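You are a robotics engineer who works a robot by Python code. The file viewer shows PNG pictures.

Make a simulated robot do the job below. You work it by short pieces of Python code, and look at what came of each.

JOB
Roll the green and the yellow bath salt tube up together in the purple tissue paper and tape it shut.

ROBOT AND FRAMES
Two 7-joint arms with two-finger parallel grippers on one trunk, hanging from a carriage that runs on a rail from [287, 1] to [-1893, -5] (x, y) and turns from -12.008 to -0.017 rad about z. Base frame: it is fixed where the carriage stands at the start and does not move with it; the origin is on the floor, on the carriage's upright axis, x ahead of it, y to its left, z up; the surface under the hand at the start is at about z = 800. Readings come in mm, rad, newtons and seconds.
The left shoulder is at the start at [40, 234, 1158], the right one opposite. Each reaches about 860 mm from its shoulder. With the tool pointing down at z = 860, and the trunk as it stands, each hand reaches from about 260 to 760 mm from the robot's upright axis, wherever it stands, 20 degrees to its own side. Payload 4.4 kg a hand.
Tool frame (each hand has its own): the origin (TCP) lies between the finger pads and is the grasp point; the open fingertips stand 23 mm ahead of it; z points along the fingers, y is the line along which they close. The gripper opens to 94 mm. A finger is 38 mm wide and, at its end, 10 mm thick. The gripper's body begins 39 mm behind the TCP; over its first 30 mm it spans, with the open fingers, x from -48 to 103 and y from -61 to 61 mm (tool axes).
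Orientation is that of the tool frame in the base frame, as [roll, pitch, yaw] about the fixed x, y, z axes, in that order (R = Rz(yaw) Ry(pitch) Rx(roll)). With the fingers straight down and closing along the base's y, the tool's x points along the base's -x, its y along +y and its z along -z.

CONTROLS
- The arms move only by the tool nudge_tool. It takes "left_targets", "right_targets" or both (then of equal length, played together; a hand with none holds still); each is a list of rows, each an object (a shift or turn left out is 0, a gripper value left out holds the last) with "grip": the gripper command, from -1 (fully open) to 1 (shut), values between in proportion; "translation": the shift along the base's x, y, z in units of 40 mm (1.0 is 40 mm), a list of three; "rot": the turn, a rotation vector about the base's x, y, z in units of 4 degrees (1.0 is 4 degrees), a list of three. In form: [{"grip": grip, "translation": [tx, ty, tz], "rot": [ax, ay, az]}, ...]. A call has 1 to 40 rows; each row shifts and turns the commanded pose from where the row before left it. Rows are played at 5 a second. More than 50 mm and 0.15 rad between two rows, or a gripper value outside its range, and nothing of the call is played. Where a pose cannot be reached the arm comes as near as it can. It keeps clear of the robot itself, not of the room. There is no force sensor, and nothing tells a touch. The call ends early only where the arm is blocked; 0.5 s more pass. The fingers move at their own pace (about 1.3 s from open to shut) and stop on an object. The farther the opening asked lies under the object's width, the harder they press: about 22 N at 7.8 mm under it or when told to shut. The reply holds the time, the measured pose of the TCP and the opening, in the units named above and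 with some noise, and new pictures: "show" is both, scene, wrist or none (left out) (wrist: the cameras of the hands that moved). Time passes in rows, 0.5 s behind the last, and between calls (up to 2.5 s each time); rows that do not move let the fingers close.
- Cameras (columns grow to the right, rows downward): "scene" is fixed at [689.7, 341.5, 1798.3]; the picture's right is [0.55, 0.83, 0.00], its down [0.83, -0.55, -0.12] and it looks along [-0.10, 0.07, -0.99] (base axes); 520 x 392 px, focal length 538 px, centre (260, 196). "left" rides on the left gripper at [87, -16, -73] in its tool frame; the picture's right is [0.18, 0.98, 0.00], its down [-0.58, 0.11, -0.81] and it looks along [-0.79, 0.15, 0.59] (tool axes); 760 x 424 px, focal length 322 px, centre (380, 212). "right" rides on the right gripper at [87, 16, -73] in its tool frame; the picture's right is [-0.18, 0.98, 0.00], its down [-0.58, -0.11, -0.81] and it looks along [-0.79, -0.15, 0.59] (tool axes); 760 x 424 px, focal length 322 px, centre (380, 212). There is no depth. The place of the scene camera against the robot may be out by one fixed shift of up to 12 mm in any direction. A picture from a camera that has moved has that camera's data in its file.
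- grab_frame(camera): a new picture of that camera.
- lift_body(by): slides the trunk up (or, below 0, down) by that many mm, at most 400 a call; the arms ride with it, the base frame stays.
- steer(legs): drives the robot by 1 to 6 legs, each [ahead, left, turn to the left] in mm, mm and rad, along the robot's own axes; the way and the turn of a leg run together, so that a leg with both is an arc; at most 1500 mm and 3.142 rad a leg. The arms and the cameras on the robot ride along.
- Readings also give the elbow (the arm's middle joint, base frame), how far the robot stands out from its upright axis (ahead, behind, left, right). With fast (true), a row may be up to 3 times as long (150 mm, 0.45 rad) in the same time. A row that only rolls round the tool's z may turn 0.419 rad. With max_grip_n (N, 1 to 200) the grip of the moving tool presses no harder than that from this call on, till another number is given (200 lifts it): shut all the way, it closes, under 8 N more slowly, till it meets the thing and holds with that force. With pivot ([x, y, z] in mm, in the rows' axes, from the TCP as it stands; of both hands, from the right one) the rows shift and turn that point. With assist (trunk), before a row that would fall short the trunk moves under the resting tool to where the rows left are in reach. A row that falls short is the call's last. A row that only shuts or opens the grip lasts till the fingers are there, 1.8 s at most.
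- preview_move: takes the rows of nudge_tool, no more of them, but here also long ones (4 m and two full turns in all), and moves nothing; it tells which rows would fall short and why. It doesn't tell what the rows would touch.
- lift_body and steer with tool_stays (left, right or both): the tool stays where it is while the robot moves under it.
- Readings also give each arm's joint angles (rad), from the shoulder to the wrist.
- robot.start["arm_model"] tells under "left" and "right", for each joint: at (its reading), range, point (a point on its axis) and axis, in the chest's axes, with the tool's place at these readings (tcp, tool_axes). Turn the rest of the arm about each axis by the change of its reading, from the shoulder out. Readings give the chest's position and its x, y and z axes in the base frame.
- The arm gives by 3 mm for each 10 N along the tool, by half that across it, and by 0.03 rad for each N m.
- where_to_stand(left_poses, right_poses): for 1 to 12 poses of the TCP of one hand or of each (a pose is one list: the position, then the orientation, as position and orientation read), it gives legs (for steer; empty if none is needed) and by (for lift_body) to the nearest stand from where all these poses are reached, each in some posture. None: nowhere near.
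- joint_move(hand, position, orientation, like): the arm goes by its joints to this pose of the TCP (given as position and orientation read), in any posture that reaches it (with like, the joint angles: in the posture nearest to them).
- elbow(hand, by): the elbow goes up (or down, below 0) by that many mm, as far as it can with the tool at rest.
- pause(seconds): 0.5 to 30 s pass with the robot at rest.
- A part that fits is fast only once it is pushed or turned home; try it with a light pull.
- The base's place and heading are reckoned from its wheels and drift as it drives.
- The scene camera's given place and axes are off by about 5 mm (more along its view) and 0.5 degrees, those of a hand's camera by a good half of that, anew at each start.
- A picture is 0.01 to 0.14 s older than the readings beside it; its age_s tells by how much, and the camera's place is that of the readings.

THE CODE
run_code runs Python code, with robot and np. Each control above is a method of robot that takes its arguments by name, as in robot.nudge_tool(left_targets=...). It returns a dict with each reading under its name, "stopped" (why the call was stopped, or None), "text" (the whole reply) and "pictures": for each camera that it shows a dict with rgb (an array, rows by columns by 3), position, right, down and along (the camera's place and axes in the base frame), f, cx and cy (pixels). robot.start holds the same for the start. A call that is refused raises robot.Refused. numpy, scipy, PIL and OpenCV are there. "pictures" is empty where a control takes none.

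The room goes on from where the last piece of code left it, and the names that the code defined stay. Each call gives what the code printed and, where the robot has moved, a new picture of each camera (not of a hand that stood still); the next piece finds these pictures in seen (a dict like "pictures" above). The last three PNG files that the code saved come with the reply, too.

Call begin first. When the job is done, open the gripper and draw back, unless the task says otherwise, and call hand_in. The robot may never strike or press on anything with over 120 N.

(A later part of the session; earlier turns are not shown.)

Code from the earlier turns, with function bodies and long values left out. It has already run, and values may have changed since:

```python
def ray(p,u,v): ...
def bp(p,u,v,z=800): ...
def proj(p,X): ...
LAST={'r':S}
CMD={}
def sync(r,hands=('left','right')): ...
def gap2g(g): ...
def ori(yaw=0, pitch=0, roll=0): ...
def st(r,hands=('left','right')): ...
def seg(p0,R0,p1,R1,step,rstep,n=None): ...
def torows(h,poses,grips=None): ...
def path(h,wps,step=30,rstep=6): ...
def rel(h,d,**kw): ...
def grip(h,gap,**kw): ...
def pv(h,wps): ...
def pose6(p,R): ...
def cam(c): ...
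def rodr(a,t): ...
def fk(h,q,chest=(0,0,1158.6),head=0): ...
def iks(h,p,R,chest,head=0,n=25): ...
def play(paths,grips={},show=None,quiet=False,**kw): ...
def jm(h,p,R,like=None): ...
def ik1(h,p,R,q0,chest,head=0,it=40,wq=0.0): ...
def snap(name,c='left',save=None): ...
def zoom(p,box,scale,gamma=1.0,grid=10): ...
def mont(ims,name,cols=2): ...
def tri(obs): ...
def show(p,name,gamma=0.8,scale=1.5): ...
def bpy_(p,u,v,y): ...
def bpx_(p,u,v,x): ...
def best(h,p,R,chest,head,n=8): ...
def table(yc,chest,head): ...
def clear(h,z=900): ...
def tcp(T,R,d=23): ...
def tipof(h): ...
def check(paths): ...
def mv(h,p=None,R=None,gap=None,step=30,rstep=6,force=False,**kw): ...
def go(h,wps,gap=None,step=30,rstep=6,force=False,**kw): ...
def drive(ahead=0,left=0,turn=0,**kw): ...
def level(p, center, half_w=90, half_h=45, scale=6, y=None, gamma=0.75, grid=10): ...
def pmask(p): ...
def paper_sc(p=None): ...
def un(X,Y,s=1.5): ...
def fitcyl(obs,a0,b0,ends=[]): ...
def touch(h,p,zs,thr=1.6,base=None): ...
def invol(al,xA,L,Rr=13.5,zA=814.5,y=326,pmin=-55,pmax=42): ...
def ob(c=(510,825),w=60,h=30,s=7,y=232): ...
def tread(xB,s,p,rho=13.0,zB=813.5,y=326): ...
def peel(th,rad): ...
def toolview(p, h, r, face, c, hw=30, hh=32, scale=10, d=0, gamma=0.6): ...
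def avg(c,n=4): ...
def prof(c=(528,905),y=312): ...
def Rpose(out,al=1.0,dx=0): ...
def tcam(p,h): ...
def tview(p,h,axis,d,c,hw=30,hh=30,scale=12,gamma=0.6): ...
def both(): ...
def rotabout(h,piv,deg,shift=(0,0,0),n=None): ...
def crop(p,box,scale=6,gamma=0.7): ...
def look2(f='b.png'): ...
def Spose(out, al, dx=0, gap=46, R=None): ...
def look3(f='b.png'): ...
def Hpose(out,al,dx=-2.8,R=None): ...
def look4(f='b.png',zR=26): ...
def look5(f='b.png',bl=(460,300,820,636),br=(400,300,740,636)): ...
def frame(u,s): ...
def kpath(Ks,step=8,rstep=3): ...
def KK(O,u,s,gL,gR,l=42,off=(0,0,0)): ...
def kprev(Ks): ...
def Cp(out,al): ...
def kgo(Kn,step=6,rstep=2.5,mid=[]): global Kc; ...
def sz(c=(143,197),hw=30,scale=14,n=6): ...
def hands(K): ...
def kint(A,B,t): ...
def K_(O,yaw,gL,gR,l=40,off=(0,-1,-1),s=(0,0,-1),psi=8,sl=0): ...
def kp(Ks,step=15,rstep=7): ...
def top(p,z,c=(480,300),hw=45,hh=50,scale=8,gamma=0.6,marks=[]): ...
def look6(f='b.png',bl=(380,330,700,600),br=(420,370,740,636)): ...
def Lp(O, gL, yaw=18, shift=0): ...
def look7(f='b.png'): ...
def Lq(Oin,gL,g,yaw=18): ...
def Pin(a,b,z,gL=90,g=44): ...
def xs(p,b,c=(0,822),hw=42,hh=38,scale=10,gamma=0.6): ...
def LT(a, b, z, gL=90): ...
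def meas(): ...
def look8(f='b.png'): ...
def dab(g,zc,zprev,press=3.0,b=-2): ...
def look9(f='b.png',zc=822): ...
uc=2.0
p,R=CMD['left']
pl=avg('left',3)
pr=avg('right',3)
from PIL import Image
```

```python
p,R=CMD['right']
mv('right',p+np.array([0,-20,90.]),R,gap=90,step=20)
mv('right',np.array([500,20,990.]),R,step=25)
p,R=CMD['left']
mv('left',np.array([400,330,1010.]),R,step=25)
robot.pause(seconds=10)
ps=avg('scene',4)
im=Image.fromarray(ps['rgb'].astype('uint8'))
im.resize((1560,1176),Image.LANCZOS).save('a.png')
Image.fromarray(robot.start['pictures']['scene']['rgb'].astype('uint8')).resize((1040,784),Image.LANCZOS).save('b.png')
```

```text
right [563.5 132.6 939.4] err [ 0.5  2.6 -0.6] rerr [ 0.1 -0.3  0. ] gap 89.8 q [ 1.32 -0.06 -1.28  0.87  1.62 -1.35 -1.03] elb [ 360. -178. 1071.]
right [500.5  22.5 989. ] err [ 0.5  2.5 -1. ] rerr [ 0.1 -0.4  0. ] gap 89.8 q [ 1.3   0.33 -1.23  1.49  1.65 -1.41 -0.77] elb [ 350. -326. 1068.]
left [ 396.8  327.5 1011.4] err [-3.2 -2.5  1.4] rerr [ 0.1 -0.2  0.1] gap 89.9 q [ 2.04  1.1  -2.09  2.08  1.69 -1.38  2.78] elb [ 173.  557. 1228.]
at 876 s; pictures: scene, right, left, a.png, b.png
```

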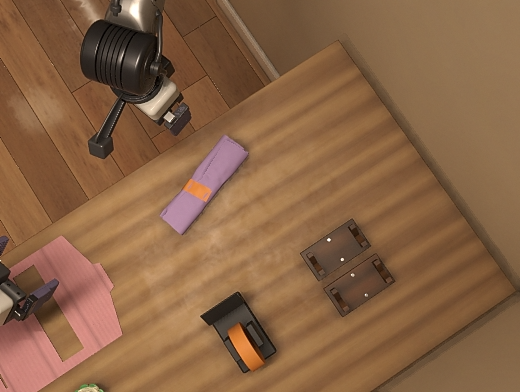

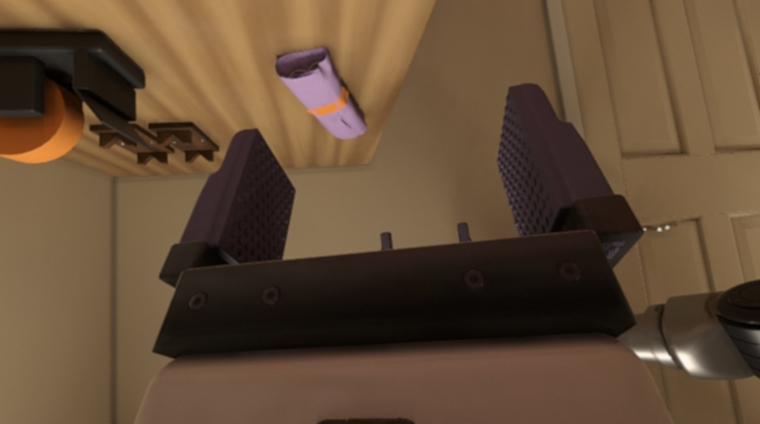

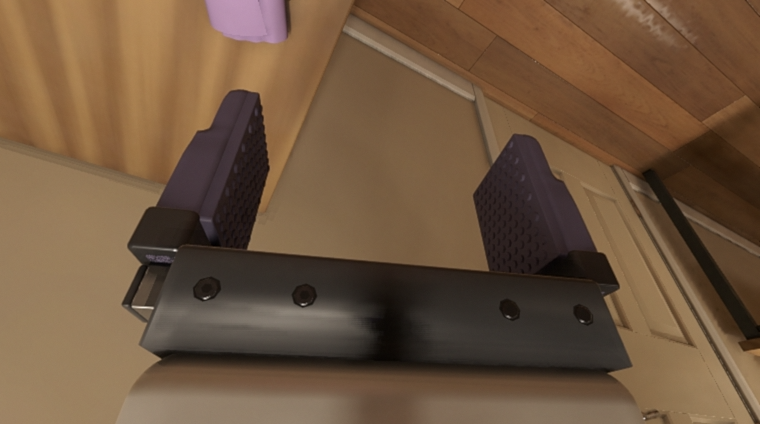

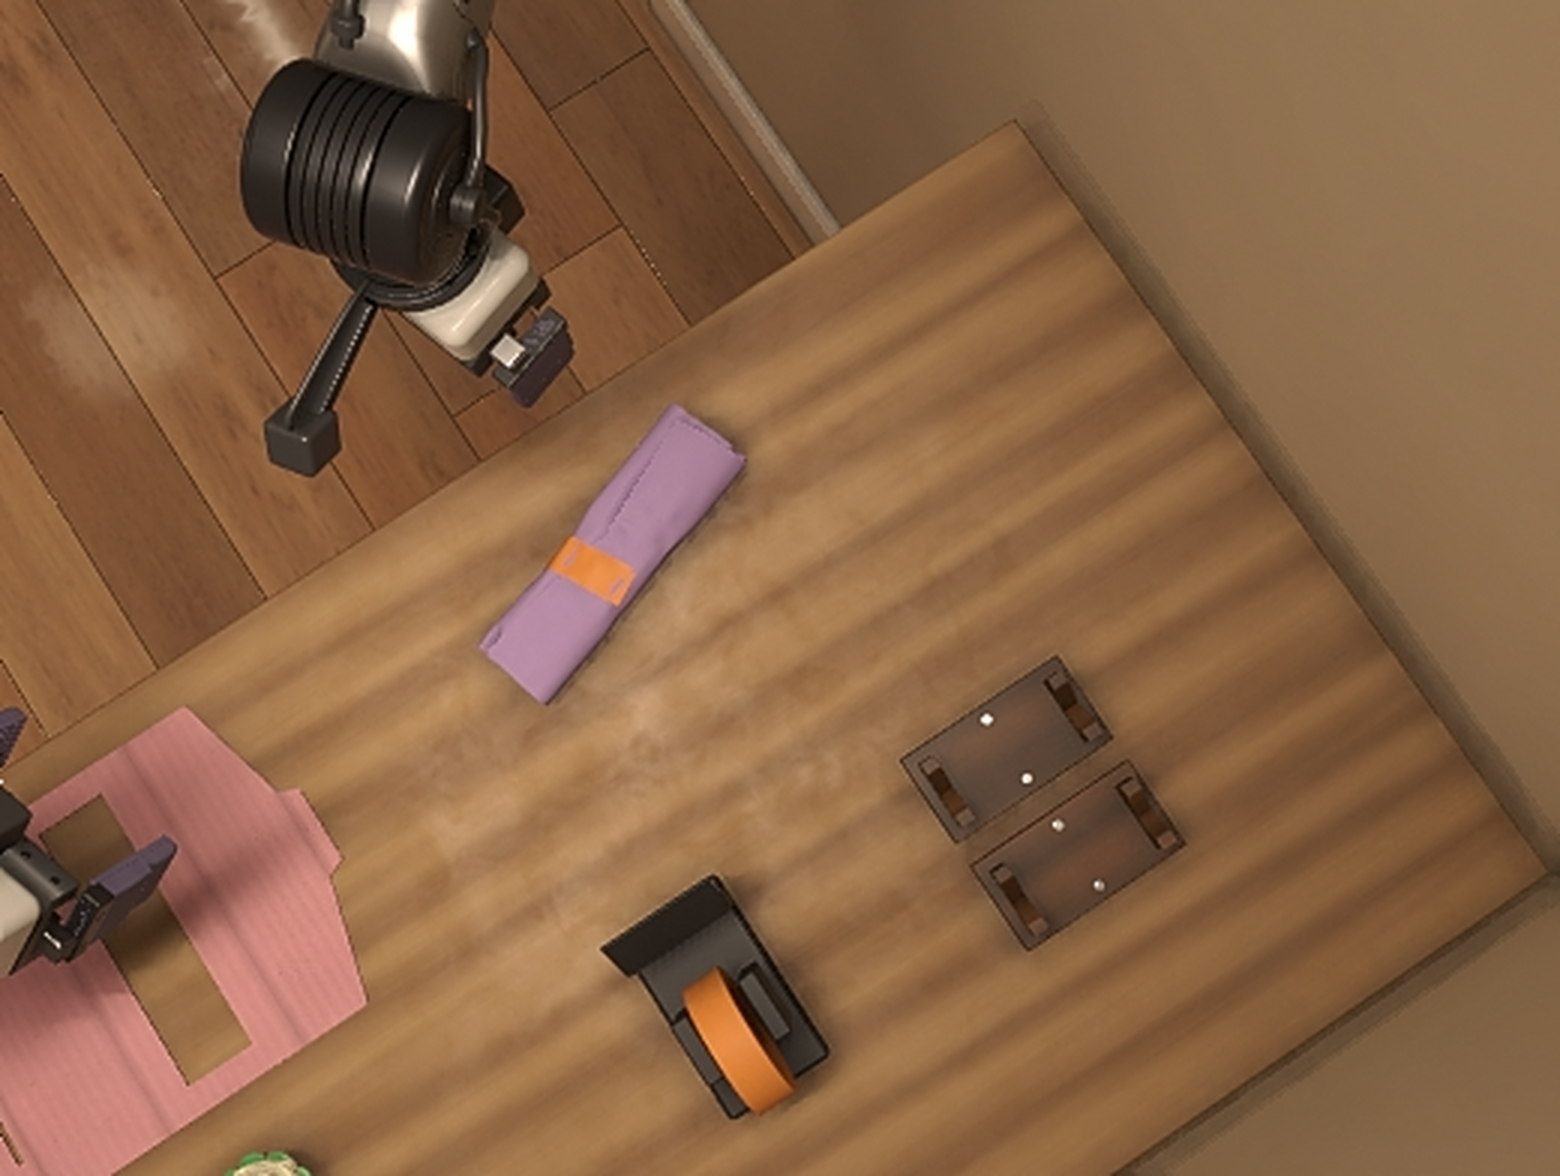

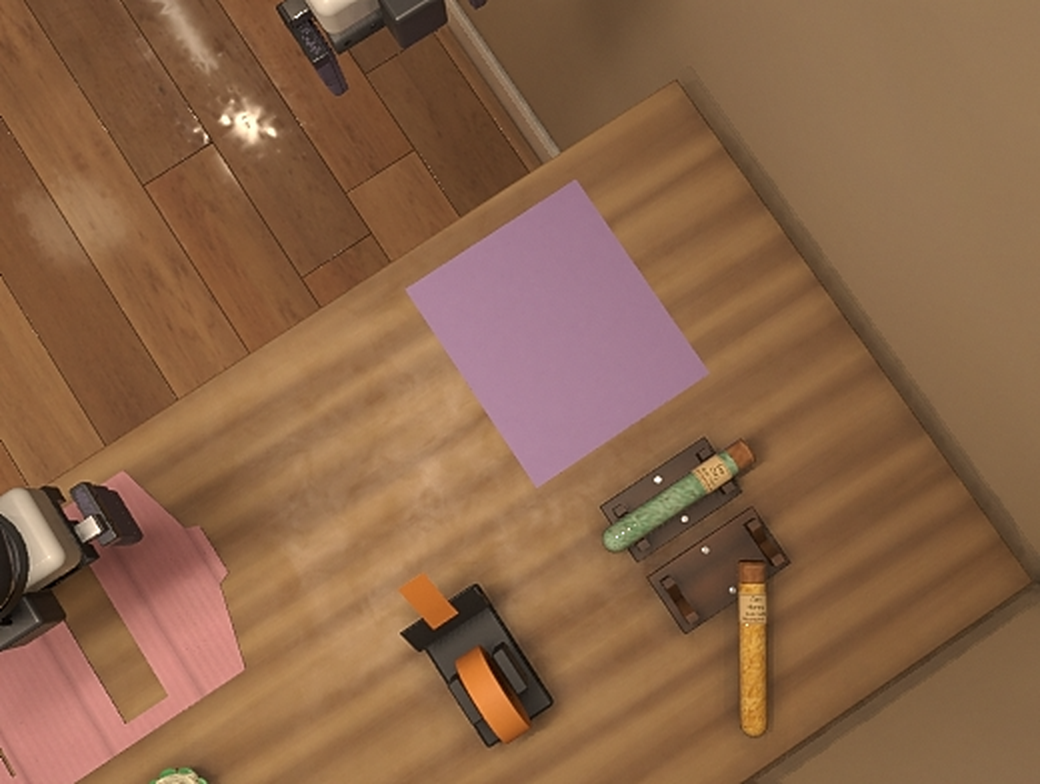

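Request:
hand_in()

```text
Handed in.
```

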